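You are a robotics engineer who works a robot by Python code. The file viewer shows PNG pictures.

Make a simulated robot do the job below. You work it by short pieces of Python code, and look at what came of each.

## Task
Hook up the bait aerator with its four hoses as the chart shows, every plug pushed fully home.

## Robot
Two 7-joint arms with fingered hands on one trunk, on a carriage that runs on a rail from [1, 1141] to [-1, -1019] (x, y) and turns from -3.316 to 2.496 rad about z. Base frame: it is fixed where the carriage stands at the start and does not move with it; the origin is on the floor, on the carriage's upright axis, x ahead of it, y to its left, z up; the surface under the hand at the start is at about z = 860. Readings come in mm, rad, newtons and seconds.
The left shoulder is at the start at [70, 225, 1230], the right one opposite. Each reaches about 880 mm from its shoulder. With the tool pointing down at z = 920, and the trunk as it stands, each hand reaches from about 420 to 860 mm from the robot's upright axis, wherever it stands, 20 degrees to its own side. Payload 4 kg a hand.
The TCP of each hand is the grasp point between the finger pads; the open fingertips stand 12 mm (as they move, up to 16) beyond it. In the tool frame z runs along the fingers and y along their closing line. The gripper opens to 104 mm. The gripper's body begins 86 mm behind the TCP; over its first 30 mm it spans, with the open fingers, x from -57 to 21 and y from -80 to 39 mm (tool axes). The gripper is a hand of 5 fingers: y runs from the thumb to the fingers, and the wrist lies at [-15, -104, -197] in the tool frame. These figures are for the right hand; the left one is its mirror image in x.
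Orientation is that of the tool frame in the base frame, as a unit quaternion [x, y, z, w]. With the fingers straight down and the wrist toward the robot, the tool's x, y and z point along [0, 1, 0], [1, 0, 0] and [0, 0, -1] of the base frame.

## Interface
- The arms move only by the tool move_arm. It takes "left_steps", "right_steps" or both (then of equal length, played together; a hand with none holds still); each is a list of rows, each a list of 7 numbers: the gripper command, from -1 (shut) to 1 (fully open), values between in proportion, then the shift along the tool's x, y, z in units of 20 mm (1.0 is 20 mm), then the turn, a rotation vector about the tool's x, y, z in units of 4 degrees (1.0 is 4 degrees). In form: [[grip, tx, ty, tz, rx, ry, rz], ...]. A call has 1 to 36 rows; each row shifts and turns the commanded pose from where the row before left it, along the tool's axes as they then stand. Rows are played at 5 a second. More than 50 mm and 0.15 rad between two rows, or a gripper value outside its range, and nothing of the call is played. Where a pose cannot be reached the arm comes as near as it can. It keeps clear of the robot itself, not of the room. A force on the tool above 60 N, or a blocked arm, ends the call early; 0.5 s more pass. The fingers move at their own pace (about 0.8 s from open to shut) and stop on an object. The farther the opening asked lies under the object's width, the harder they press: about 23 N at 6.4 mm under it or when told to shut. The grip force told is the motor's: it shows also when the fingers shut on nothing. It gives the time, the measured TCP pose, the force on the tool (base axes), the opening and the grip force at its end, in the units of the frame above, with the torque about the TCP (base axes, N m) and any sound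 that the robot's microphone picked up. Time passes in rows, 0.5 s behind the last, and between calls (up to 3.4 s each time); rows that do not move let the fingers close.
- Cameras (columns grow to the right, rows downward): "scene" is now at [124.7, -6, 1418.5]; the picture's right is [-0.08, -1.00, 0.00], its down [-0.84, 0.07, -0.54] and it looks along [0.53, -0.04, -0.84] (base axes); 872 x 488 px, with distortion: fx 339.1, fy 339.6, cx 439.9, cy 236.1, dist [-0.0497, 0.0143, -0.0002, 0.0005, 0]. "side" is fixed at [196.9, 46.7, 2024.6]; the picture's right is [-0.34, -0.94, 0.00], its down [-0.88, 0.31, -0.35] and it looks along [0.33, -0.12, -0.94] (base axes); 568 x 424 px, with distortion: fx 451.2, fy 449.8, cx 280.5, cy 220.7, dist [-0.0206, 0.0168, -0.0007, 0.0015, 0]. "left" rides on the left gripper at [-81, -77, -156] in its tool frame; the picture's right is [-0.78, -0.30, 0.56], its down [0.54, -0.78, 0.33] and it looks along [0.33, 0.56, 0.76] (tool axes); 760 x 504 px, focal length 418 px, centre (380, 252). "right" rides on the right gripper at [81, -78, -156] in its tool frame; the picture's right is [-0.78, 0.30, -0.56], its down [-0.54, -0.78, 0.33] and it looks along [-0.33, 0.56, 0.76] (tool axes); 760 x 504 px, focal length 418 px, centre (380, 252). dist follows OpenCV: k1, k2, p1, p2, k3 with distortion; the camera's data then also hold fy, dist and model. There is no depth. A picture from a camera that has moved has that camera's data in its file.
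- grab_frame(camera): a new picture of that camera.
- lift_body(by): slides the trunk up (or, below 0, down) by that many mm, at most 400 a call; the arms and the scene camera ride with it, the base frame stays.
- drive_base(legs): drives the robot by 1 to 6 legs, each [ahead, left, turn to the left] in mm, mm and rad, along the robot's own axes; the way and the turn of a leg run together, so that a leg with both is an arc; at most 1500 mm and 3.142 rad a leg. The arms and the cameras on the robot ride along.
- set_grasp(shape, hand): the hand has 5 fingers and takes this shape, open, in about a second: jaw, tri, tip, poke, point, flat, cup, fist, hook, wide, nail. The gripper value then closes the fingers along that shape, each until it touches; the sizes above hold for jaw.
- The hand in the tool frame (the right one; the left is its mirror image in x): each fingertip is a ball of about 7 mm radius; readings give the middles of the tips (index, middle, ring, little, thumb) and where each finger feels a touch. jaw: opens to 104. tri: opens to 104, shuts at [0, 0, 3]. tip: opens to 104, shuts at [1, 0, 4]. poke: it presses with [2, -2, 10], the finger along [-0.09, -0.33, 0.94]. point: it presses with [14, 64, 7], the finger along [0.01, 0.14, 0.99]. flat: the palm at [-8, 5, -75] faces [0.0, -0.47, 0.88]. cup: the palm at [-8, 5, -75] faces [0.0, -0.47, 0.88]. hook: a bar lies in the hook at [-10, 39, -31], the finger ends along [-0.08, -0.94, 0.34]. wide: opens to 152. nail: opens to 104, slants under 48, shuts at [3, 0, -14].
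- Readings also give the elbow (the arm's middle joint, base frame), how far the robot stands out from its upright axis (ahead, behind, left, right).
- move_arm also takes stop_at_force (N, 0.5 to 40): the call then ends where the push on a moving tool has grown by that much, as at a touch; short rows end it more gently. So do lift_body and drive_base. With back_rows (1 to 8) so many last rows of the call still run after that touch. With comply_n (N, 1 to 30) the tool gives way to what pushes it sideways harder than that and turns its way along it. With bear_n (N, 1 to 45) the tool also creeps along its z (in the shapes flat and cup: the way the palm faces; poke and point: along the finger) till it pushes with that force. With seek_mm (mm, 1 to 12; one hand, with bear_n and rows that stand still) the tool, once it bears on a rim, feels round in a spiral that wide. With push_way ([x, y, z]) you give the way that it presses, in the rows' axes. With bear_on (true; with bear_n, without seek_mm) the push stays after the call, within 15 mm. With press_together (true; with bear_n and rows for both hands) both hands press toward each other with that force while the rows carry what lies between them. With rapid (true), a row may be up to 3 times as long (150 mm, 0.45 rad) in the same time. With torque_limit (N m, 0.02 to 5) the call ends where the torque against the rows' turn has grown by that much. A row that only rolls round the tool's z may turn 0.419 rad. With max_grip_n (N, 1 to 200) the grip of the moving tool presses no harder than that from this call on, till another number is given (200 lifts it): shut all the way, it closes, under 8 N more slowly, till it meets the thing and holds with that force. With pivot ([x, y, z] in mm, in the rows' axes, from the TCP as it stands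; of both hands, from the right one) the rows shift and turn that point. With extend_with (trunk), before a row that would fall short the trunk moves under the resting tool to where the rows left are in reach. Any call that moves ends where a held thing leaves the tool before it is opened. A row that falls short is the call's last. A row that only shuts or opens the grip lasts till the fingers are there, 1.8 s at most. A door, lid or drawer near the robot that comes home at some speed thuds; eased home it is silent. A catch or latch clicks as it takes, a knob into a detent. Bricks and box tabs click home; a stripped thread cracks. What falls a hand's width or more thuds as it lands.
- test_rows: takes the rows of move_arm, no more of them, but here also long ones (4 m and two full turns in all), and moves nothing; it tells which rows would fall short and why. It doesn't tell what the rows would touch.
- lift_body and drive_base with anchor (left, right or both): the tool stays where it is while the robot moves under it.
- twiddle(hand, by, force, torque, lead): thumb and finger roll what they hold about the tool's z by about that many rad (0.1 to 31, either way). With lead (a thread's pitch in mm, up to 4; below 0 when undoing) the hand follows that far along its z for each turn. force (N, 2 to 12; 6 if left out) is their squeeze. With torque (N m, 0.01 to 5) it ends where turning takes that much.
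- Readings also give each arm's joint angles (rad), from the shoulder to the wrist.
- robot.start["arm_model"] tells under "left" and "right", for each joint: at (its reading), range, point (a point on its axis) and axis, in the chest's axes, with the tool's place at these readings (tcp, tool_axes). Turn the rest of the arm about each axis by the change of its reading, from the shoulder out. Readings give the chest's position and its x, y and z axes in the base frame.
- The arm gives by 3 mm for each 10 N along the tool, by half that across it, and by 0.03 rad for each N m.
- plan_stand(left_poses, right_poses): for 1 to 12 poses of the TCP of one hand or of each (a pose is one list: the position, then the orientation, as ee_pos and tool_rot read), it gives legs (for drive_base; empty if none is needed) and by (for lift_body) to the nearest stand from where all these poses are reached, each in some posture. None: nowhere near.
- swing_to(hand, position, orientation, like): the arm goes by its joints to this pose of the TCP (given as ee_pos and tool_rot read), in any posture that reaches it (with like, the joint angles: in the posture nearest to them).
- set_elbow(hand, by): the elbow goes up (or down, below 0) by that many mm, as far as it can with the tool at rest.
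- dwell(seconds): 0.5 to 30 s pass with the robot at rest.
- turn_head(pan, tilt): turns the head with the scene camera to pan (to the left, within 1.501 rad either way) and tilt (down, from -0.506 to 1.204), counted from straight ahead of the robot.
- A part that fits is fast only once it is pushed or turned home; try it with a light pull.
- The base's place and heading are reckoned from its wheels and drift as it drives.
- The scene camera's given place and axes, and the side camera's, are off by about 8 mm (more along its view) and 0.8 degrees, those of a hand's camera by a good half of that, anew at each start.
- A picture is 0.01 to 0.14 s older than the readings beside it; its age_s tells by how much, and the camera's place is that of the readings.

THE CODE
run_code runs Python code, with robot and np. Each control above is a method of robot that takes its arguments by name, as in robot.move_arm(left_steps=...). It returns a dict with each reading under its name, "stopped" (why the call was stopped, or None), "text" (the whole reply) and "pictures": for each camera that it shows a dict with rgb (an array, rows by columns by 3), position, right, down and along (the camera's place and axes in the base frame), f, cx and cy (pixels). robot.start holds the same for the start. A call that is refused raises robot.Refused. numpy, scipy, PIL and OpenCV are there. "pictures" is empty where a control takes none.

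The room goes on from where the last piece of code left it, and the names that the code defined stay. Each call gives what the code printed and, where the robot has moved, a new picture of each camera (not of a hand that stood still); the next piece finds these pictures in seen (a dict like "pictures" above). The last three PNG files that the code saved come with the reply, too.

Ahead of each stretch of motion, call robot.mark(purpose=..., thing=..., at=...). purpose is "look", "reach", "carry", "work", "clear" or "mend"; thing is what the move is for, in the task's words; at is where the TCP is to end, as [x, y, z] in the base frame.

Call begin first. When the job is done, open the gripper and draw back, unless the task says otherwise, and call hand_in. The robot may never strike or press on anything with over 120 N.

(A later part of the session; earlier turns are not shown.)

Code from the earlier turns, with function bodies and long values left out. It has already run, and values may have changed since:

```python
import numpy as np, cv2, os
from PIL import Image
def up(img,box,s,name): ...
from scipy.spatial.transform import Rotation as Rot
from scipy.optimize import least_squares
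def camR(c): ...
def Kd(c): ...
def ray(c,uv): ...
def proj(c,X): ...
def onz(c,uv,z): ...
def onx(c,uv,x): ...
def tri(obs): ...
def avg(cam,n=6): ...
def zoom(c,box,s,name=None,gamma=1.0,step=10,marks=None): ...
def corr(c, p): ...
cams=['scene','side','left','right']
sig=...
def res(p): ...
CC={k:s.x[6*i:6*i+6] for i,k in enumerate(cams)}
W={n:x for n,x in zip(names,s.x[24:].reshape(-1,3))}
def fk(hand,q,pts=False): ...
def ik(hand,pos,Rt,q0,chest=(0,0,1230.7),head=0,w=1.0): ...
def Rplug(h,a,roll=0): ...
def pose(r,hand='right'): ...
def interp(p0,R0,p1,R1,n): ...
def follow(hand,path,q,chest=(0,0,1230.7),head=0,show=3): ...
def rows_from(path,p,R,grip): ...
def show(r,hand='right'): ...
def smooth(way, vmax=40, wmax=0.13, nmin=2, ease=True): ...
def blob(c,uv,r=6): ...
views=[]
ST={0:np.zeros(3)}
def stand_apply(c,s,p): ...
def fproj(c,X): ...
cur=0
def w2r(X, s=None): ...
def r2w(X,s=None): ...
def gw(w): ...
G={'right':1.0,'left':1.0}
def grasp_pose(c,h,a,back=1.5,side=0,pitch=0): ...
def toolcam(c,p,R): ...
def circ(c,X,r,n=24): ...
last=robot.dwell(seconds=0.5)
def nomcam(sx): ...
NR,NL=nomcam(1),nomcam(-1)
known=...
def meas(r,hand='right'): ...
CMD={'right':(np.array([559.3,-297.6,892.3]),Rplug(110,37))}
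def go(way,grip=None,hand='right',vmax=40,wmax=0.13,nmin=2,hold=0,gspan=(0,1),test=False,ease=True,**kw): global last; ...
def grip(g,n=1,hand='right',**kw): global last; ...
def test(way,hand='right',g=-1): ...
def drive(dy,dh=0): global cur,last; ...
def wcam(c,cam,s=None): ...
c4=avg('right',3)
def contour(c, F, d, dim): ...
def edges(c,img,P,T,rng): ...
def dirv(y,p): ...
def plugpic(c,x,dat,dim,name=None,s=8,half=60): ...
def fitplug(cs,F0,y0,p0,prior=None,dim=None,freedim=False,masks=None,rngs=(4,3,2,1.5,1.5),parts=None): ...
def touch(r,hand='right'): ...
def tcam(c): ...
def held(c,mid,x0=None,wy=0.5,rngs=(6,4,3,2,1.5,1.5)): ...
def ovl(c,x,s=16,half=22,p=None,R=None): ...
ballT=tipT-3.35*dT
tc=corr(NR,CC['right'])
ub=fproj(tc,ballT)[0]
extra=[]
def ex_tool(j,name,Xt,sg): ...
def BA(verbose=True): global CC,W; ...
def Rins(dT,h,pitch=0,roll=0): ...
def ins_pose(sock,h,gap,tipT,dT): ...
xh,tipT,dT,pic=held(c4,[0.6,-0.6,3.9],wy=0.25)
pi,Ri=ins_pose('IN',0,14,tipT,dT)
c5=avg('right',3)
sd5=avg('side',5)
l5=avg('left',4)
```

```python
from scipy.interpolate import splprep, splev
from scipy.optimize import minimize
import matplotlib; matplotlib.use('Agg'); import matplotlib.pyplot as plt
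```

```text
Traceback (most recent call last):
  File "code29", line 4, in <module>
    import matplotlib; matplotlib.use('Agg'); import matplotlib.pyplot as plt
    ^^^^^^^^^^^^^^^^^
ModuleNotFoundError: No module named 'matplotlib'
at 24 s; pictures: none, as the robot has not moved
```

```python
def ortho(c,x0,x1,y0,y1,z=863,s=1.5,grid=50):
    xs=np.arange(x1,x0,-1/s); ys=np.arange(y1,y0,-1/s); Y,X=np.meshgrid(ys,xs)
    u=fproj(c,np.c_[X.ravel(),Y.ravel(),np.full(X.size,z)]).reshape(X.shape+(2,)).astype(np.float32)
    im=cv2.remap(c['rgb'],u[...,0],u[...,1],cv2.INTER_CUBIC)
    if grid:
        for x in range((x0//grid+1)*grid,x1,grid):
            v=int((x1-x)*s); cv2.line(im,(0,v),(12,v),(0,255,255),1); cv2.putText(im,str(x),(14,v+4),0,0.4,(0,255,255),1)
            for y in range((y0//grid+1)*grid,y1,grid): cv2.circle(im,(int((y1-y)*s),v),1,(0,255,255),-1)
        for y in range((y0//grid+1)*grid,y1,grid):
            h=int((y1-y)*s); cv2.line(im,(h,0),(h,12),(0,255,255),1); cv2.putText(im,str(y),(h-14,24),0,0.4,(0,255,255),1)
    return im
Image.fromarray(ortho(views[0]['cc'],200,760,-800,280)).save('a.png')
Image.fromarray(ortho(wcam(sd5,'side'),200,760,-800,280)).save('b.png')
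```

```text
at 24 s; pictures: a.png, b.png
```

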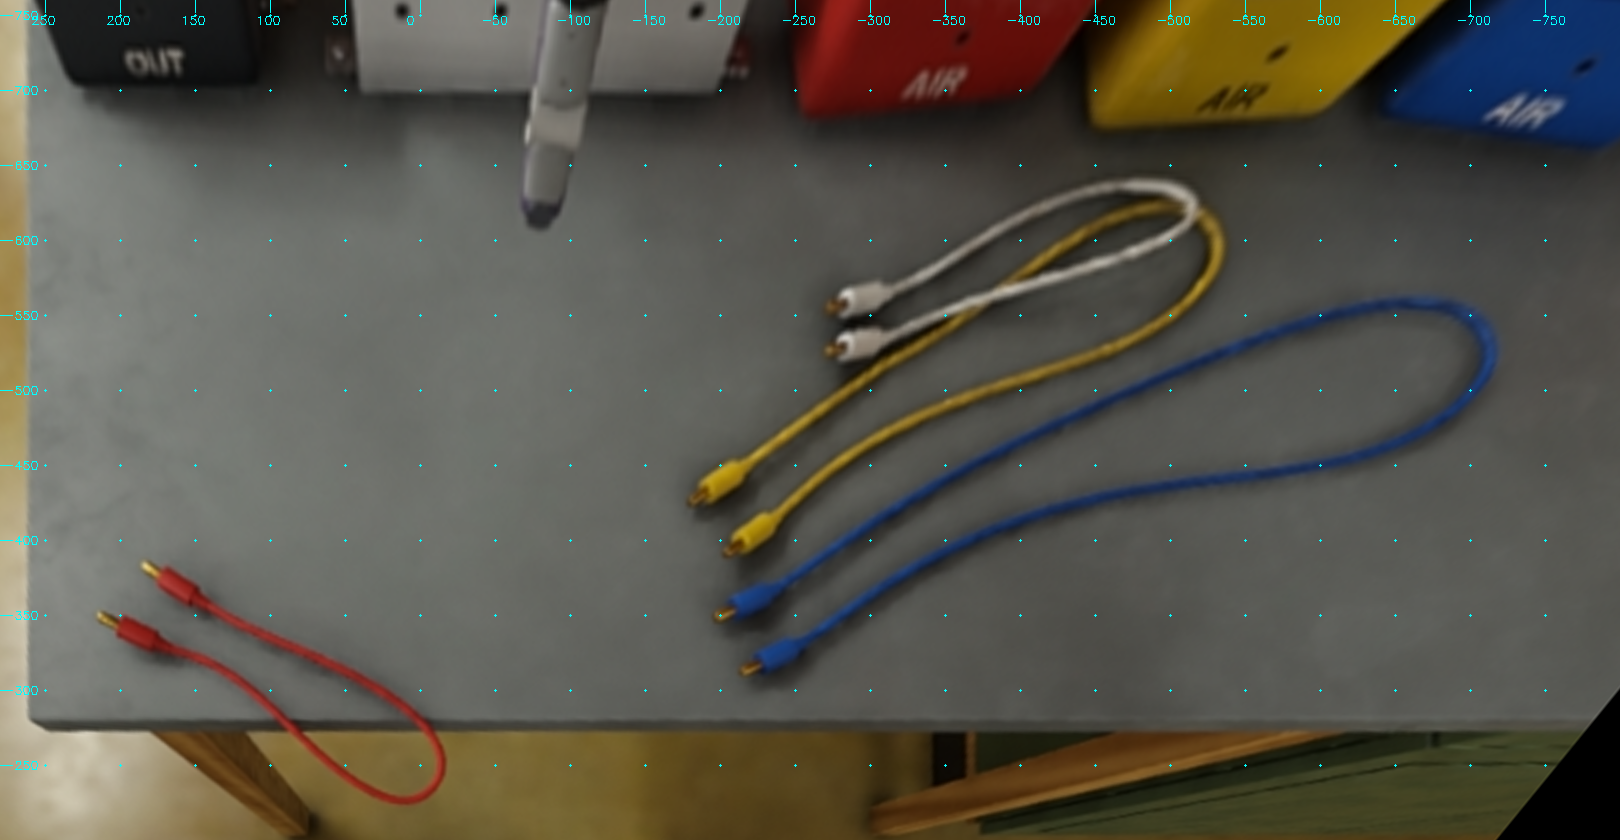

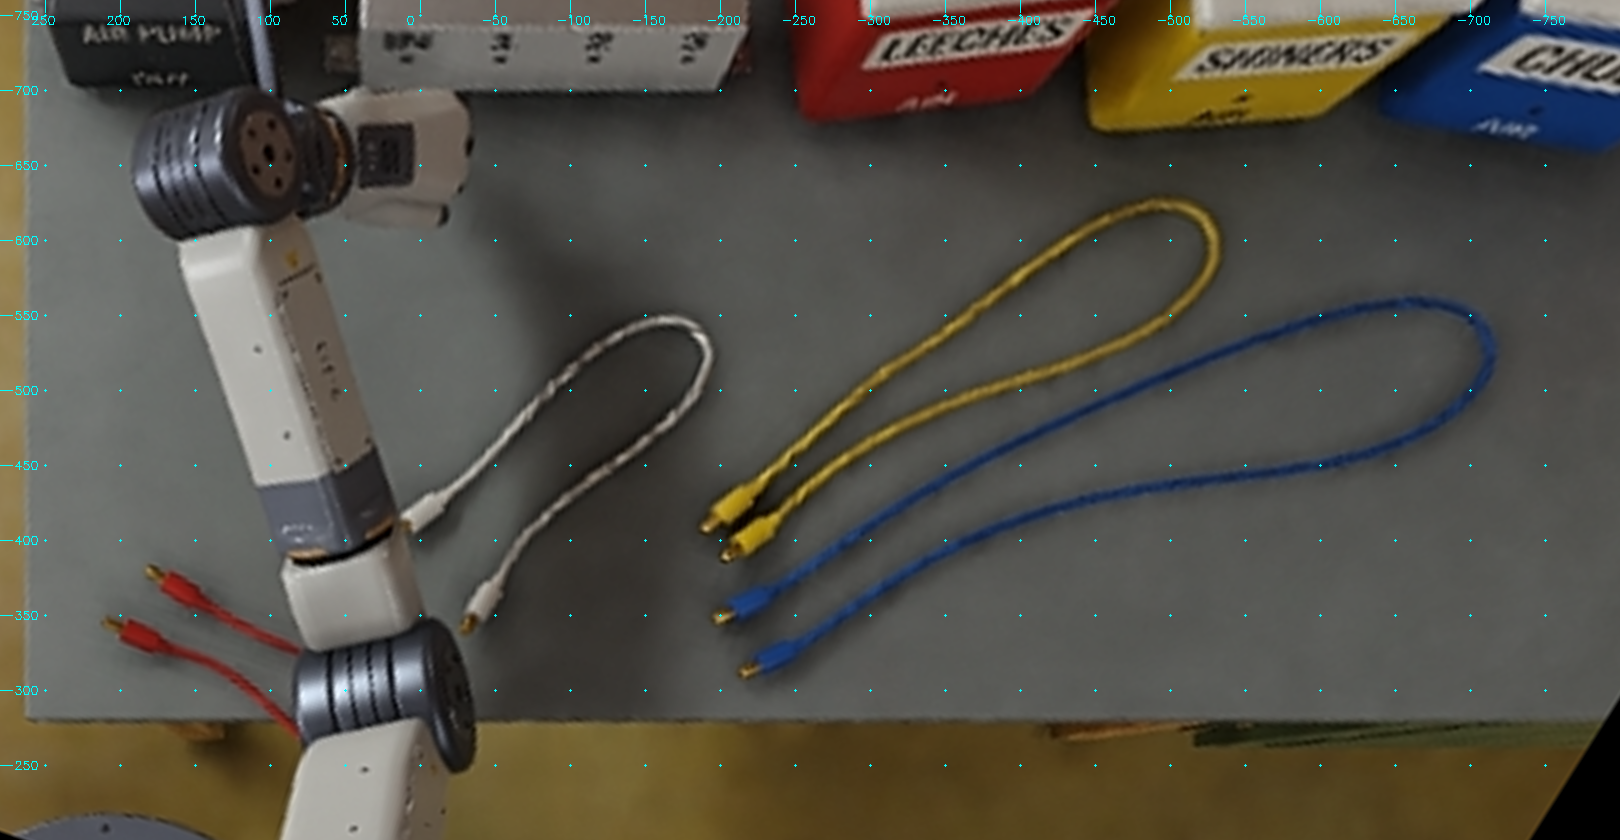

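```python
def px2(P): P=np.array(P,float); return np.c_[760-P[:,1]/1.5,280-P[:,0]/1.5]
TR={'w':px2([(862,297),(890,292),(930,270),(980,241),(1030,213),(1080,194),(1130,185),(1170,186),(1191,198),(1192,218),(1170,241),(1120,263),(1060,280),(1000,295),(940,316),(890,338),(862,345)]),
'y':px2([(718,481),(750,464),(810,418),(880,368),(950,327),(1020,275),(1080,234),(1130,211),(1170,205),(1203,217),(1217,245),(1207,280),(1170,318),(1110,351),(1030,376),(950,402),(880,435),(820,477),(780,515),(752,532)]),
'b':px2([(748,600),(785,585),(860,533),(940,484),(1030,437),(1120,396),(1210,357),(1300,324),(1370,306),(1420,302),(1465,313),(1489,345),(1480,387),(1440,425),(1380,452),(1300,468),(1200,481),(1100,498),(1010,527),(930,565),(860,612),(810,643),(775,657)]),
'r':px2([(178,586),(205,603),(260,634),(330,665),(390,695),(425,725),(441,760),(432,790),(405,801),(370,790),(335,765),(295,728),(250,688),(210,662),(165,646),(135,633)]),
'wnow':px2([(425,510),(450,490),(500,440),(550,392),(600,350),(645,325),(680,320),(705,338),(705,370),(680,408),(630,452),(570,497),(525,540),(500,580),(484,602)])}
def resamp(P,n):
    tck,u=splprep(P.T,s=0); Q=np.array(splev(np.linspace(0,1,800),tck)).T; s=np.r_[0,np.cumsum(np.linalg.norm(np.diff(Q,axis=0),axis=1))]
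    t=np.linspace(0,s[-1],n+1); return np.c_[np.interp(t,s,Q[:,0]),np.interp(t,s,Q[:,1])]
def angs(Q): D=np.diff(Q,axis=0); return np.unwrap(np.arctan2(D[:,1],D[:,0]))
class Rod:
    def __init__(s,rest,now=None,n=24,K=2e7,mp=150):
        Q=resamp(rest,n); s.h=np.linalg.norm(np.diff(Q,axis=0),axis=1).mean(); s.k0=np.diff(angs(Q)); s.n=n
        s.Q=Q if now is None else resamp(now,n); s.th=angs(s.Q); s.K=K; s.mp=mp; s.Q=s.pts(s.Q[0],s.th); s.M=[]
    def pts(s,p,th): return p+np.r_[[[0,0]],np.cumsum(s.h*np.c_[np.cos(th),np.sin(th)],0)]
    def flip(s):
        s.Q=s.Q[::-1].copy(); s.th=s.th[::-1]+np.pi; s.k0=-s.k0[::-1]; return s
    def head(s,end): return np.degrees(s.th[0]+np.pi if end==0 else s.th[-1])
    def step(s,p,th0,free=130,fix=None):
        w=np.full(s.n+1,s.h); w[-1]=s.mp; w[np.arange(s.n+1)*s.h<free]=0; Q0=s.Q
        if fix is not None: w[np.arange(s.n+1)[::-1]*s.h<free]=0
        def f(t):
            th=np.r_[th0,t]; Q=s.pts(p,th); dk=np.diff(th)-s.k0; D=Q-Q0; nr=np.sqrt((D**2).sum(1)+.25)
            E=s.K/s.h*.5*dk@dk+w@nr; gq=w[:,None]*D/nr[:,None]
            over=np.clip(Q[:,0]-690,0,None); E+=50*over@over; gq[:,0]+=100*over
            g=np.zeros(s.n); g[1:]+=s.K/s.h*dk; g[:-1]-=s.K/s.h*dk
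            if fix is not None:
                e=Q[-1]-fix[0]; E+=300*e@e+1e7*(th[-1]-fix[1])**2; gq[-1]+=600*e; g[-1]+=2e7*(th[-1]-fix[1])
            cs=np.cumsum(gq[::-1],0)[::-1][1:]; g+=s.h*(-np.sin(th)*cs[:,0]+np.cos(th)*cs[:,1])
            return E/1e4,g[1:]/1e4
        r=minimize(f,s.th[1:],jac=True,method='L-BFGS-B',options=dict(maxiter=400,ftol=1e-12,gtol=1e-6))
        s.th=np.r_[th0,r.x]; s.Q=s.pts(p,s.th); s.M.append((s.th[1]-s.th[0]-s.k0[0])/s.h*1000)
    def run(s,way,ds=12,**k):
        s.M=[]; s.hist=[s.Q.copy()]
        for x,y,h in way:
            p0=s.Q[0].copy(); t0=s.th[0]; t1=np.radians(h)-np.pi; t1+=2*np.pi*np.round((t0-t1)/2/np.pi)
            n=int(max(np.linalg.norm([x,y]-p0)/ds,abs(t1-t0)/.08,1))+1
            for a in np.arange(1,n+1)/n: s.step(p0+a*([x,y]-p0),t0+a*(t1-t0),**k)
            s.hist.append(s.Q.copy())
        return s
    def rep(s): return 'free plug %s heading %.0f | bend at held plug max %.1f end %.1f /m'%(s.Q[-1].round(0),(s.head(1)+180)%360-180,np.abs(s.M).max(),s.M[-1])
print({k:round(np.linalg.norm(np.diff(resamp(v,60),axis=0),axis=1).sum()) for k,v in TR.items()})
c=views[-2]['cc']; a,b=onz(c,(675,232.5),869),onz(c,(683,241),872); print('seen after drive',a,np.degrees(np.arctan2(*(b-a)[[1,0]])))
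for K in [0.5e7,1e7,2e7,4e7]:
  for mp in [100,300]:
    r=Rod(TR['w'],K=K,mp=mp).run([(552,-279,110),(552,12,110)]); t=r.rep()
    r.run([(576,24,60),(630,14,8),(660,14,0)]); print(K,mp,t,'||',r.rep())
```

```text
{'w': 492, 'y': 779, 'b': 1095, 'r': 473, 'wnow': 476}
seen after drive [ 446.25 -192.12  869.  ] -167.66281314175066
5000000.0 100 free plug [ 442. -235.] heading -168 | bend at held plug max 2.7 end -1.6 /m || free plug [ 423. -223.] heading -168 | bend at held plug max 18.4 end 16.6 /m
5000000.0 300 free plug [ 449. -244.] heading -166 | bend at held plug max 2.9 end -1.3 /m || free plug [ 444. -242.] heading -161 | bend at held plug max 19.1 end 17.0 /m
10000000.0 100 free plug [ 443. -181.] heading 179 | bend at held plug max 1.8 end -0.2 /m || free plug [490. 119.] heading 82 | bend at held plug max 7.7 end 6.0 /m
10000000.0 300 free plug [ 449. -231.] heading -166 | bend at held plug max 1.8 end -0.7 /m || free plug [ 385. -194.] heading -173 | bend at held plug max 15.9 end 14.9 /m
20000000.0 100 free plug [462. -63.] heading 142 | bend at held plug max 1.2 end -0.1 /m || free plug [626.  98.] heading 30 | bend at held plug max 2.9 end 2.0 /m
20000000.0 300 free plug [ 448. -188.] heading -177 | bend at held plug max 1.1 end 0.3 /m || free plug [502. 134.] heading 77 | bend at held plug max 5.8 end 4.6 /m
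40000000.0 100 free plug [492. -18.] heading 125 | bend at held plug max 0.7 end -0.2 /m || free plug [653.  69.] heading 14 | bend at held plug max 1.3 end 0.8 /m
40000000.0 300 free plug [462. -71.] heading 146 | bend at held plug max 0.6 end 0.4 /m || free plug [628. 101.] heading 29 | bend at held plug max 2.0 end 1.4 /m
at 24 s; pictures: none, as the robot has not moved
```

```python
def draw(rods,name,s=1.3):
    im=np.full((int(620*s),int(1150*s),3),90,np.uint8); T=lambda P:np.c_[(330-P[:,1])*s,(780-P[:,0])*s].astype(np.int32)
    cv2.polylines(im,[T(np.array([[282,265],[780,265],[780,-820],[282,-820],[282,265.]]))],False,(0,0,0),1)
    for n in ['OUT','IN','1','2','3','LEE','SHI','CHU']: cv2.circle(im,tuple(int(v) for v in T(W[n][None])[0]),4,(0,0,0),-1)
    for Q,col,th in rods:
        cv2.polylines(im,[T(Q)],False,col,th,cv2.LINE_AA); cv2.circle(im,tuple(int(v) for v in T(Q)[0]),4,(0,255,0),-1)
    Image.fromarray(im).save(name)
import copy
out=[]
for K,mp in [(1e7,120),(1e7,200),(1e7,300)]:
    print(K,mp)
    for nm_,fl,way in [
      ('w1 IN a',0,[(420,80,90),(480,120,45),(560,90,10),(640,20,0),(688,11,0)]),
      ('w1 IN b',0,[(400,110,95),(450,190,50),(550,170,0),(630,50,-10),(688,11,0)]),
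      ('w1 IN c',0,[(400,60,80),(440,70,35),(520,40,5),(688,11,0)]),
      ('w2 OUT a',1,[(350,70,100),(420,170,55),(540,200,15),(688,171,0)]),
      ('w2 OUT b',1,[(380,60,90),(460,140,50),(560,171,15),(688,171,0)]),
      ('w1 OUT',0,[(420,90,90),(480,170,50),(570,190,15),(688,171,0)])]:
        r=Rod(TR['w'],TR['wnow'],K=K,mp=mp)
        if fl: r.flip()
        r.run(way); print('  ',nm_,r.rep())
        if mp==200: out.append((r.Q.copy(),[(255,255,255),(255,200,0),(0,200,255),(255,0,0),(255,0,255),(0,255,0)][len(out)],2))
draw(out,'a.png')
```

```text
10000000.0 120
   w1 IN a free plug [489. 163.] heading 86 | bend at held plug max 7.8 end 1.5 /m
   w1 IN b free plug [559. 193.] heading 65 | bend at held plug max 8.4 end -1.8 /m
   w1 IN c free plug [489. 163.] heading 86 | bend at held plug max 6.7 end 1.5 /m
   w2 OUT a free plug [664. 200.] heading 20 | bend at held plug max 2.3 end -0.2 /m
   w2 OUT b free plug [670. 182.] heading 15 | bend at held plug max 2.6 end 0.6 /m
   w1 OUT free plug [461. 295.] heading 96 | bend at held plug max 7.1 end 3.6 /m
10000000.0 200
   w1 IN a free plug [383. 102.] heading 121 | bend at held plug max 10.2 end 3.4 /m
   w1 IN b free plug [442. 172.] heading 99 | bend at held plug max 12.0 end 0.2 /m
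   w1 IN c free plug [399. 126.] heading 114 | bend at held plug max 8.2 end 2.4 /m
   w2 OUT a free plug [619. 252.] heading 49 | bend at held plug max 2.7 end 1.0 /m
   w2 OUT b free plug [629. 239.] heading 45 | bend at held plug max 3.2 end 1.8 /m
   w1 OUT free plug [358. 196.] heading 136 | bend at held plug max 9.5 end 6.0 /m
10000000.0 300
   w1 IN a free plug [326.  30.] heading 146 | bend at held plug max 11.6 end 4.2 /m
   w1 IN b free plug [340.  80.] heading 135 | bend at held plug max 14.1 end 2.4 /m
   w1 IN c free plug [344.  80.] heading 134 | bend at held plug max 9.8 end 2.7 /m
   w2 OUT a free plug [550. 268.] heading 80 | bend at held plug max 3.2 end 3.0 /m
   w2 OUT b free plug [536. 260.] heading 87 | bend at held plug max 4.2 end 4.1 /m
   w1 OUT free plug [320.  77.] heading 169 | bend at held plug max 10.8 end 7.4 /m
at 24 s; pictures: a.png
```

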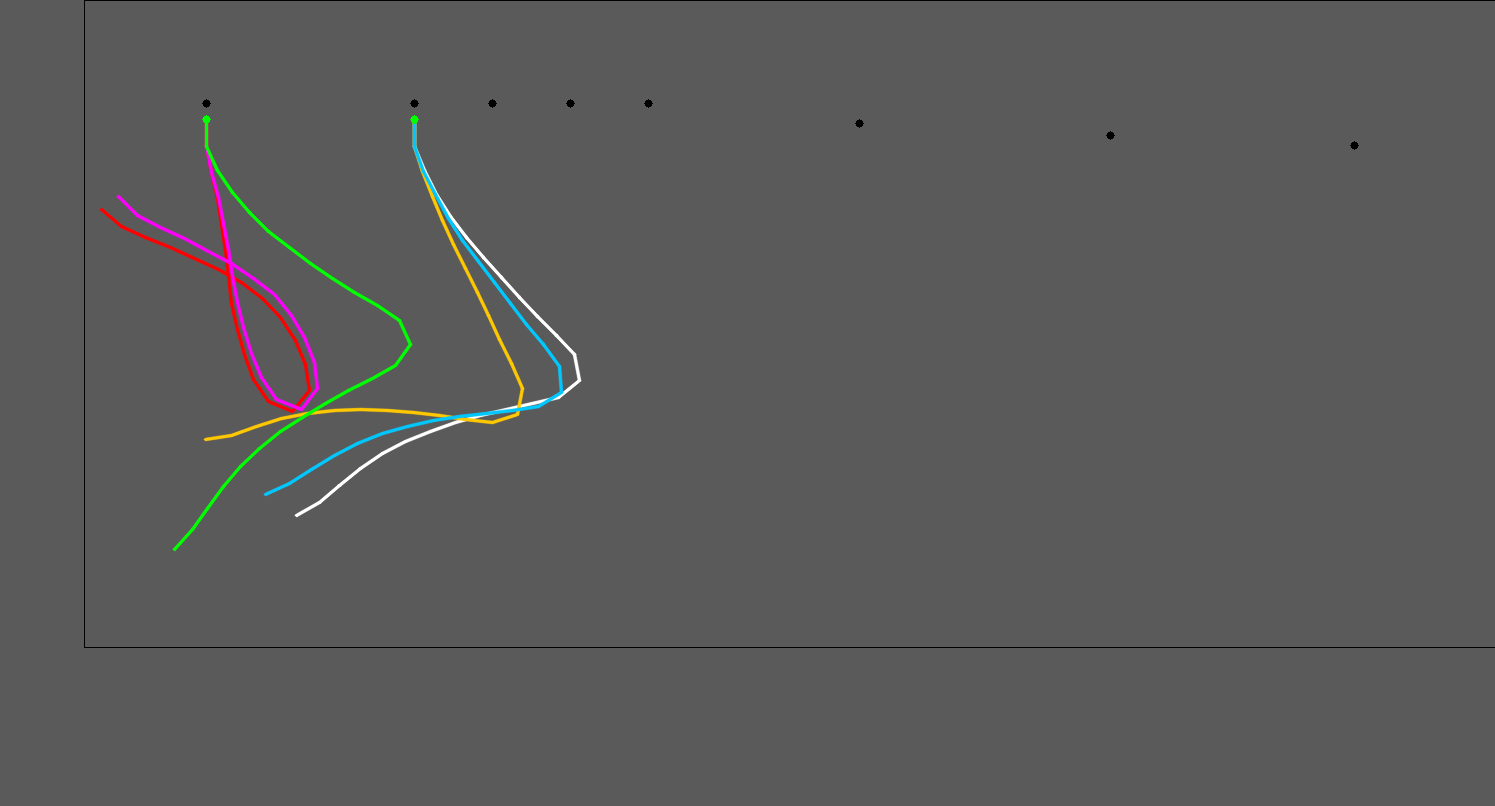

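```python
import time
def run2(r,way,ds=14,**k):
    r.M=[]; r.traj=[]
    for x,y,h in way:
        p0=r.Q[0].copy(); t0=r.th[0]; t1=np.radians(h)-np.pi; t1+=2*np.pi*np.round((t0-t1)/2/np.pi)
        n=int(max(np.linalg.norm([x,y]-p0)/ds,abs(t1-t0)/.1,1))+1
        for a in np.arange(1,n+1)/n:
            r.step(p0+a*([x,y]-p0),t0+a*(t1-t0),**k); r.traj.append(np.r_[r.Q,[r.Q[-1]+26*np.array([np.cos(r.th[-1]),np.sin(r.th[-1])])]])
    return r
def clear(r,other): 
    A=np.concatenate([t[8:] for t in r.traj]); return np.sqrt(((A[:,None]-other[None])**2).sum(2).min())
redP=resamp(TR['r'],50); t0=time.time()
for nm_,way in [
  ('c',[(400,60,80),(440,70,35),(520,40,5),(688,11,0)]),
  ('d',[(440,20,80),(470,20,35),(540,11,5),(688,11,0)]),
  ('e',[(450,50,90),(500,70,50),(570,40,10),(640,11,0),(688,11,0)]),
  ('f',[(460,20,90),(520,30,55),(590,20,15),(640,11,0),(688,11,0)]),
  ('g',[(430,-10,70),(450,-20,30),(520,-10,5),(600,11,0),(688,11,0)]),
  ('h',[(460,80,95),(530,120,55),(600,90,10),(640,20,0),(688,11,0)]),
  ]:
    for K,mp in [(1e7,120),(1e7,200),(1e7,300)]:
        r=run2(Rod(TR['w'],TR['wnow'],K=K,mp=mp),way); print(nm_,mp,r.rep(),'red clear %.0f'%clear(r,redP))
print(time.time()-t0)
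```

```text
c 120 free plug [489. 163.] heading 86 | bend at held plug max 6.7 end 1.5 /m red clear 1
c 200 free plug [399. 126.] heading 114 | bend at held plug max 8.2 end 2.5 /m red clear 0
c 300 free plug [344.  79.] heading 134 | bend at held plug max 9.7 end 2.8 /m red clear 0
d 120 free plug [475. 150.] heading 91 | bend at held plug max 6.5 end 2.5 /m red clear 26
d 200 free plug [387. 106.] heading 119 | bend at held plug max 7.9 end 3.3 /m red clear 1
d 300 free plug [340.  65.] heading 137 | bend at held plug max 9.5 end 3.4 /m red clear 2
e 120 free plug [468. 143.] heading 93 | bend at held plug max 8.3 end 3.0 /m red clear 3
e 200 free plug [366.  63.] heading 130 | bend at held plug max 10.6 end 4.9 /m red clear 1
e 300 free plug [327.  -0.] heading 150 | bend at held plug max 12.3 end 5.7 /m red clear 8
f 120 free plug [458. 128.] heading 97 | bend at held plug max 8.1 end 4.1 /m red clear 38
f 200 free plug [356.  28.] heading 138 | bend at held plug max 10.2 end 6.3 /m red clear 21
f 300 free plug [344. -15.] heading 149 | bend at held plug max 11.3 end 7.4 /m red clear 33
g 120 free plug [491. 155.] heading 86 | bend at held plug max 5.8 end 2.2 /m red clear 55
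g 200 free plug [406. 126.] heading 112 | bend at held plug max 6.6 end 2.7 /m red clear 28
g 300 free plug [367.  97.] heading 126 | bend at held plug max 7.6 end 3.0 /m red clear 7
h 120 free plug [477. 153.] heading 90 | bend at held plug max 8.7 end 2.3 /m red clear 1
h 200 free plug [365.  62.] heading 131 | bend at held plug max 11.9 end 4.9 /m red clear 1
h 300 free plug [333.  -5.] heading 149 | bend at held plug max 13.0 end 6.3 /m red clear 18
5.775792837142944
at 24 s; pictures: none, as the robot has not moved
```

```python
yelP=resamp(px2([(705,527),(735,503),(800,440),(880,375),(950,327),(1020,275),(1080,234),(1130,211),(1170,205)]),50)
rng=np.random.default_rng(0)
def opt(cost,x0,sg,iters=8,pop=16,tmax=100):
    t0=time.time(); m=np.array(x0,float); sg=np.array(sg,float); best=(cost(m),m.copy())
    for it in range(iters):
        X=m+sg*rng.standard_normal((pop,len(m))); c=np.array([cost(x) for x in X]); o=np.argsort(c)[:4]
        if c[o[0]]<best[0]: best=(c[o[0]],X[o[0]].copy())
        m=(X[o].sum(0)+best[1])/5; sg=sg*.8
        if time.time()-t0>tmax: break
    return best
def cw(x,mp=200,pr=False):
    way=[tuple(x[0:3]),tuple(x[3:6]),tuple(x[6:9]),(655,11,0),(688,11,0)]
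    r=run2(Rod(TR['w'],TR['wnow'],K=1e7,mp=mp),way,ds=20); cr,cy=clear(r,redP),clear(r,yelP)
    L=np.linalg.norm(np.diff(np.array([(420,-3)]+[w[:2] for w in way]),axis=0),axis=1).sum()
    if pr: print(mp,r.rep(),'clear',round(cr),round(cy),'len',round(L)); return r
    return np.abs(r.M).max()+0.1*max(0,45-cr)+0.05*max(0,25-cy)+L/250+max(0,max(x[0],x[3],x[6])-640)
b=opt(cw,[440,-15,70,480,-25,30,560,-15,0],[25,25,15]*3); print(b[0],b[1].round(0))
for mp in (120,200,300): r=cw(b[1],mp,True)
r=cw(b[1],200,True)
draw([(t,(255,255,255),1) for t in r.traj[::3]]+[(redP,(255,0,0),2),(yelP,(255,255,0),2)],'a.png')
```

```text
7.138536410552598 [404. -98.  75. 412.  -5.  22. 541. -20.  -8.]
120 free plug [614. 130.] heading 45 | bend at held plug max 3.9 end 1.5 /m clear 52 1 len 469
200 free plug [586. 136.] heading 55 | bend at held plug max 4.1 end 2.4 /m clear 54 1 len 469
300 free plug [549. 135.] heading 68 | bend at held plug max 4.3 end 3.6 /m clear 57 1 len 469
200 free plug [586. 136.] heading 55 | bend at held plug max 4.1 end 2.4 /m clear 54 1 len 469
at 24 s; pictures: a.png
```

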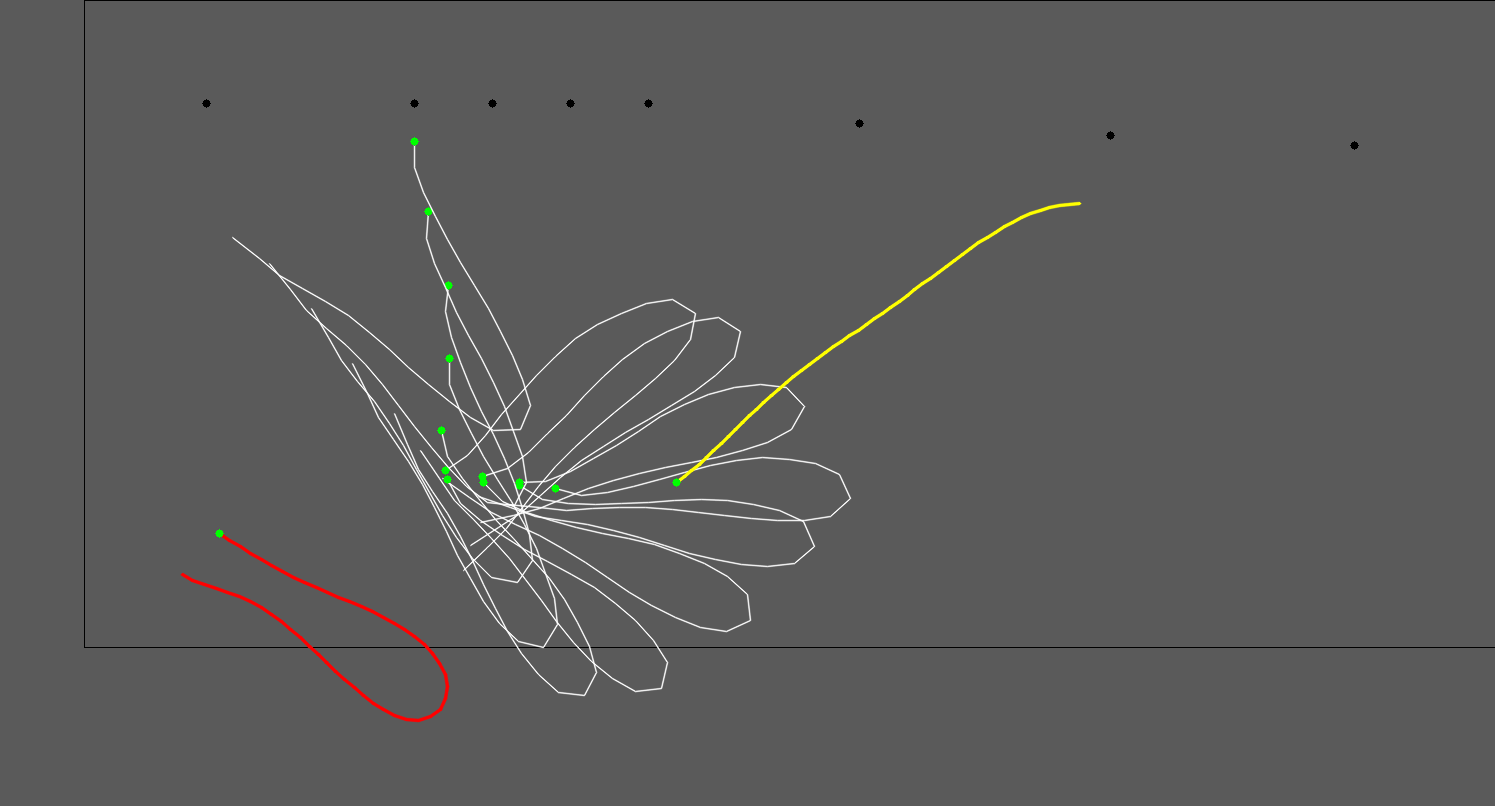

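```python
views.append(dict(cam='right',c=c5,obs={},stand=1)); views.pop()
cl=wcam(l5,'left'); cs_=wcam(sd5,'side')
print('w1',onz(cs_,(272.8,299),869),onz(cl,(554,146.5),869))
robot.mark(purpose='mend',thing='white hose plug that slipped out',at=[422,-3,900])
last=robot.set_grasp(shape='tri',hand='right'); G['right']=1.0; show(last); print(last['right_fingertips'])
CMD['right']=(meas(last)[0],CMD['right'][1])
ph=np.array([424,-8,925.]); Rh=Rplug(122,20)
go([([600,5,960],Rplug(25,23)),([470,-8,960],Rplug(100,20)),(ph,Rh)],grip=gw(26),vmax=35,gspan=(0.1,0.7),hold=1)
print(last['right_fingertips'])
```

```text
w1 [418.19  -2.36 869.  ] [417.58  -0.96 869.  ]
t 25.4 stopped None | pos [657.7  14.4 912.5] | F [0.4, -0.3, 0.2] T [-0.03, 0.0, -0.03] | w 95.0 gf 0.0 | q [0.614, 0.145, -0.323, 1.477, -0.431, -1.785, 1.784] elb [283.4, 26.0, 965.2] base [-5.5, 295.1, 0.001] chest [0.2, 293.3, 1231.7]
[[7.5, 53.4, 5.0], [-9.5, 49.8, 3.4], [-24.5, -6.9, -55.4], [-35.6, -7.6, -62.9], [0.8, -56.4, 3.6]]
t 29.6 stopped None | pos [423.2  -8.6 925.7] | F [-0.9, 0.1, 0.1] T [0.0, 0.02, -0.02] | w 25.8 gf 0.1 | q [-0.051, 0.843, 0.169, 2.007, 1.395, -1.382, -0.175] elb [78.9, -187.7, 1006.8] base [-5.5, 295.1, 0.001] chest [0.2, 293.3, 1231.3]
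   >> right joints allow a turn about the tool's z of: [2.793, -2.967]
   meas [424.   -8.4 925.5] err [ 0.  -0.4  0.5] [-0.19 -0.29  0.48]
[[9.1, 19.8, 3.4], [-9.0, 20.0, 4.7], [-24.1, -7.1, -55.0], [-35.6, -7.6, -62.9], [0.7, -21.6, 3.4]]
at 30 s; pictures: scene, right, side
```

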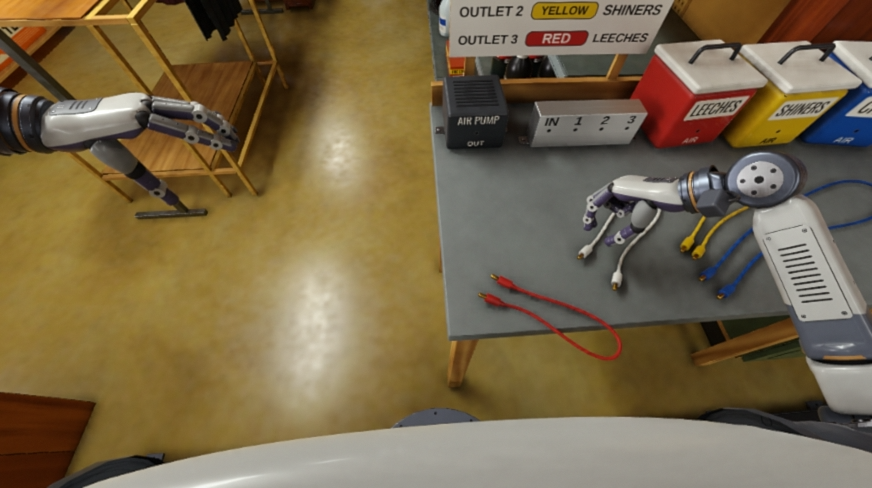

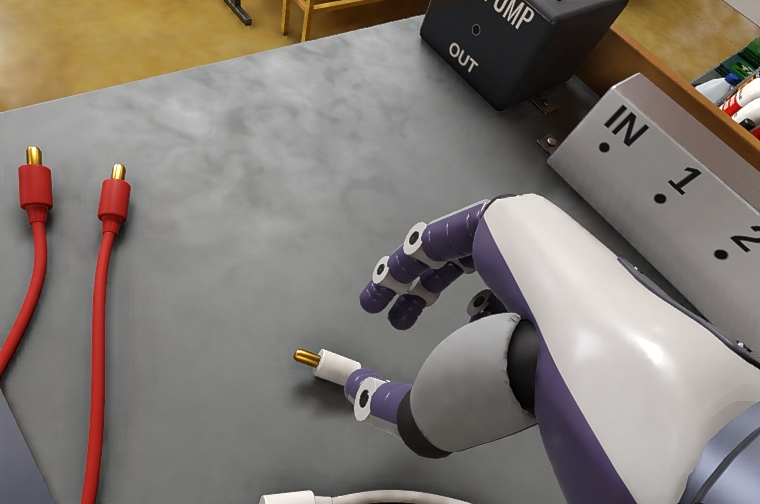

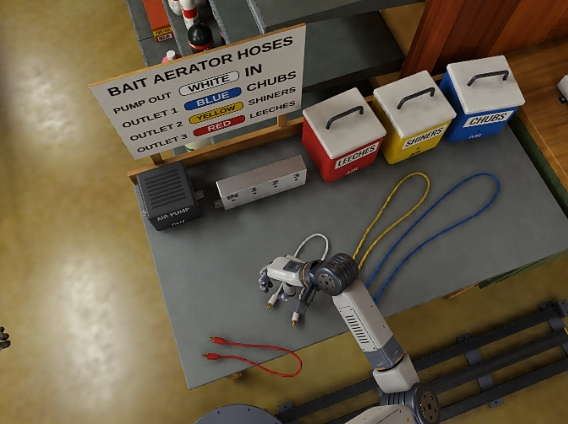

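```python
ZT=860.2
def autoholes(c,cam,names,r=None):
    w=wcam(c,cam); o={}
    for n in names:
        uv=fproj(w,W[n])[0]; dist=(W[n]-w['position'])@w['along']; rr=int(round(4.2*w['f']/dist+2.5)) if r is None else r
        try: b=blob(c,uv,rr)
        except Exception as e: continue
        if np.linalg.norm(np.array(b)-uv)<rr: o[n]=b
    print(cam,{n:(np.array(o[n])-fproj(w,W[n])[0]).round(1).tolist() for n in o}); return o
def regview(c,cam,obs):
    # small pose correction of one view against known points
    w=wcam(c,cam); X=np.array([W[n] for n in obs]); U=np.array(list(obs.values()))
    s=least_squares(lambda p:np.r_[((fproj(corr(w,p),X)-U)/0.25).ravel(),p/[.9,.9,.9,.0016,.0016,.0016]],np.zeros(6),x_scale=[1,1,1,.002,.002,.002])
    print('  reg',cam,s.x[:3],np.degrees(s.x[3:])); return corr(w,s.x)
c6=avg('right',3); s6=avg('scene',5); l6=avg('left',4)
o=autoholes(c6,'right',['OUT','IN','1','2']); views.append(dict(cam='right',c=c6,obs=o,stand=cur)); wr=regview(c6,'right',o)
ws=regview(s6,'scene',autoholes(s6,'scene',['IN','1','2','3','LEE','SHI']))
wl=regview(l6,'left',autoholes(l6,'left',['IN','1','2','3'],3))
def lying(cs,c0,h0,p0=8,masks=None,rest=1.0,**k):
    d=dirv(*np.radians([h0,p0])); F0=np.r_[c0[:2],0]+12*d; F0[2]=ZT+7.45+24*d[2]
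    pri=lambda x:np.array([(x[2]-(ZT+7.45*np.cos(x[4])+24*max(np.sin(x[4]),0)))/0.4*rest,(x[4]-np.radians(8))/0.15])
    x,dat,dm=fitplug(cs,F0,*np.radians([h0,p0]),prior=pri,masks=masks,**k)
    print('lying: face',x[:3],'heading,pitch',np.degrees(x[3:5]))
    return x,np.vstack([plugpic(c,x,dd,dm,s=8,half=60) if c['f']>400 and np.linalg.norm(c['position']-x[:3])<420 else plugpic(c,x,dd,dm,s=20,half=24) for c,dd in zip(cs,dat)])
a=onz(wr,(319.5,362),872); t=onz(wr,(294,354),874); print(a,t,np.degrees(np.arctan2(*(t-a)[[1,0]])))
thumb=lambda u:((u[:,0]-362)**2+(u[:,1]-386)**2>21**2)&~((u[:,0]>362)&(u[:,1]>372))
h0=np.degrees(np.arctan2(*(t-a)[[1,0]]))
xw,pic=lying([wr,ws,wl],a-12*dirv(np.radians(h0),0),h0,masks=[thumb,None,None],rngs=(3,2,1.5,1.2)); Image.fromarray(pic).save('a.png')
```

```text
right {'OUT': [-0.6, -0.1], 'IN': [-1.0, 0.1], '1': [-1.1, 0.1], '2': [-1.3, -0.1]}
  reg right [ 0.34  0.01 -0.3 ] [-0.02  0.04 -0.03]
scene {'IN': [0.1, 0.1], '1': [-0.0, 0.1], '2': [-0.0, 0.2], '3': [-0.1, 0.2], 'LEE': [0.1, 0.0], 'SHI': [-0.2, 0.2]}
  reg scene [-0.14 -0.02 -0.08] [ 0.01  0.01 -0.01]
left {'IN': [0.7, -0.5], '1': [0.5, -0.6], '2': [0.4, -0.6], '3': [0.7, -0.3]}
  reg left [-0.31  0.32  0.05] [-0.04 -0.05 -0.01]
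[411.48   6.98 872.  ] [401.99  18.48 874.  ] 129.53329270205566
lying: face [410.81   8.44 871.33] heading,pitch [127.4   10.35]
at 30 s; pictures: a.png
```

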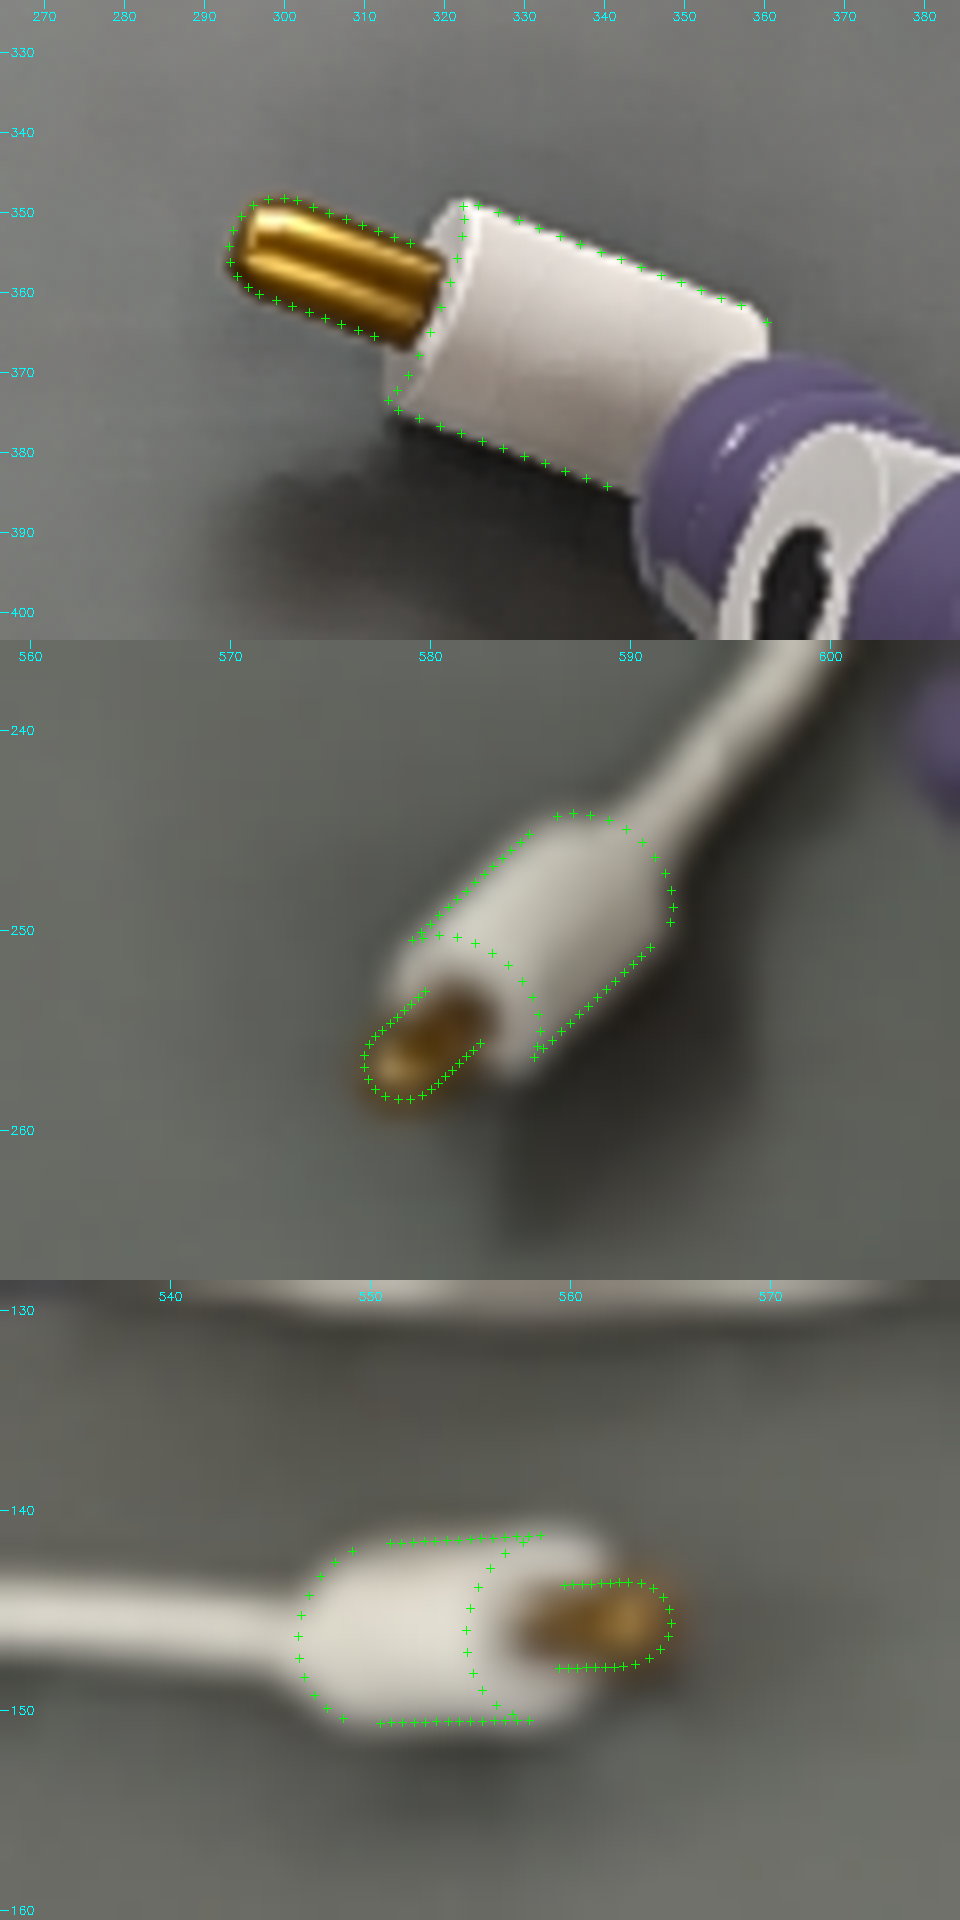

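```python
def tri_pose(x,a,behind=16.2,side=0,dz=0):
    d=dirv(*x[3:5]); c=w2r(x[:3]-behind*d); R=Rplug(np.degrees(x[3]-ST[cur][2]),a)
    p=c-R@[0.3,-0.3-side,4.0]; p[2]=ZT+9*np.sin(np.radians(a))+4.3*np.cos(np.radians(a))+6.7+dz
    return p,R
pg,Rg=tri_pose(xw,15); print(pg)
robot.mark(purpose='reach',thing='white hose plug',at=pg.tolist())
go([(pg+[0,0,25],Rg),(pg+[0,0,8],Rg)],vmax=14)
go([(pg,Rg)],vmax=3,stop_at_force=3.5)
```

```text
[422.18  -4.72 873.38]
t 30.9 stopped None | pos [419.3  -6.3 883.4] | F [0.7, -0.7, 0.2] T [0.03, 0.0, -0.03] | w 25.9 gf 0.0 | q [-0.086, 0.819, 0.101, 1.979, 1.325, -1.321, -0.328] elb [68.4, -181.9, 998.3] base [-5.5, 295.1, 0.001] chest [0.1, 293.2, 1231.3]
   >> right joints allow a turn about the tool's z of: [1.571, -2.967]
   meas [420.2  -5.7 882. ] err [-2.  -1.   0.6] [0.04 0.16 0.21]
t 32.2 stopped None | pos [420.9  -5.9 873.7] | F [-0.1, 0.0, 0.8] T [0.04, -0.02, -0.01] | w 25.9 gf 0.0 | q [-0.087, 0.81, 0.091, 1.963, 1.318, -1.307, -0.344] elb [69.9, -177.1, 996.1] base [-5.5, 295.1, 0.001] chest [0.2, 293.4, 1231.4]
   >> right_touch: [-, [-13.8, 17.6, 11.1], -, -, -]
   >> right joints allow a turn about the tool's z of: [1.571, -2.967]
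   meas [421.3  -6.  873.5] err [-0.9 -1.3  0.1] [0.07 0.04 0.14]
at 32 s; pictures: scene, right, side
```

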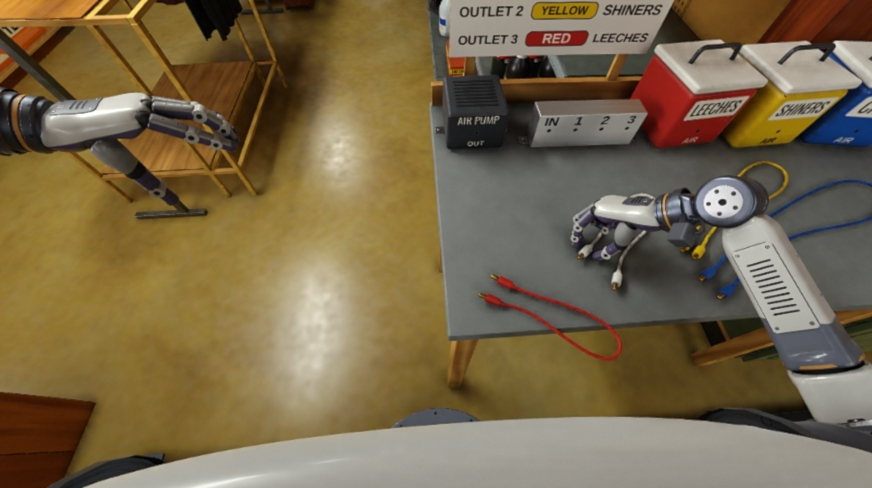

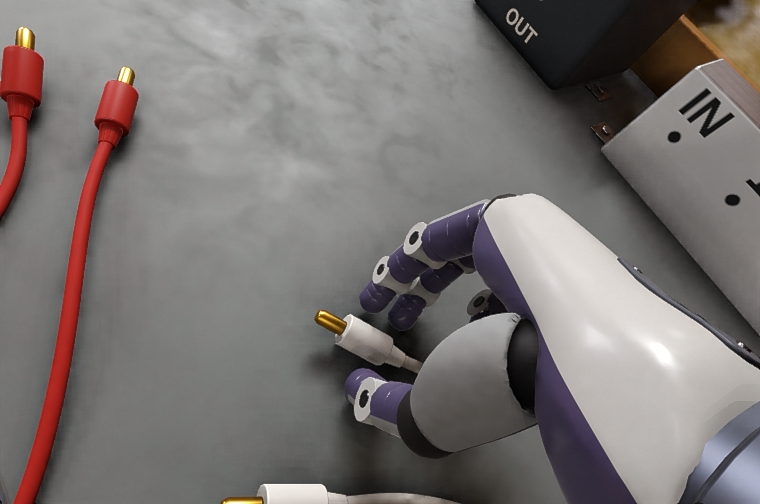

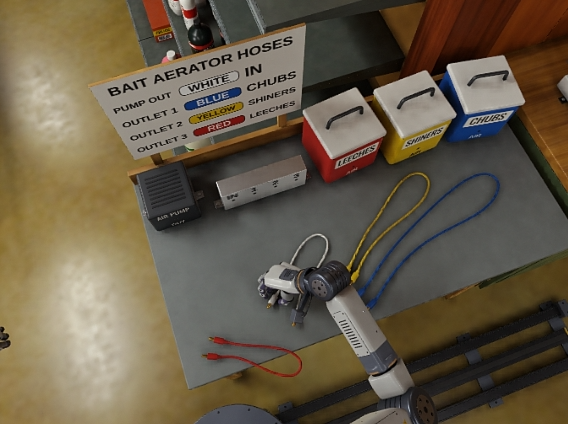

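```python
grip(-1,2)
c7=avg('right',3); zoom(c7,(300,280,440,410),9,'a.png')
```

```text
t 33.5 stopped None | pos [420.4  -6.2 873.9] | F [-1.7, 0.0, 2.0] T [0.03, 0.0, -0.02] | w 8.5 gf 22.8 | q [-0.087, 0.81, 0.091, 1.963, 1.318, -1.309, -0.342] elb [69.9, -177.1, 996.1] base [-5.5, 295.1, 0.001] chest [-0.2, 293.3, 1231.4]
   >> left_mean force: [-0.03, 0.13, 0.11]
   >> right_mean force: [0.09, 0.04, 1.56]
   >> right_touch: [[8.4, 7.0, 4.5], [-7.0, 5.5, 6.1], -, -, [-0.4, -6.6, 3.4]]
   >> right joints allow a turn about the tool's z of: [1.571, -2.967]
   tips [7.9, 11.0, 3.6] [0.5, -10.7, 1.7]
at 34 s; pictures: scene, right, side, a.png
```

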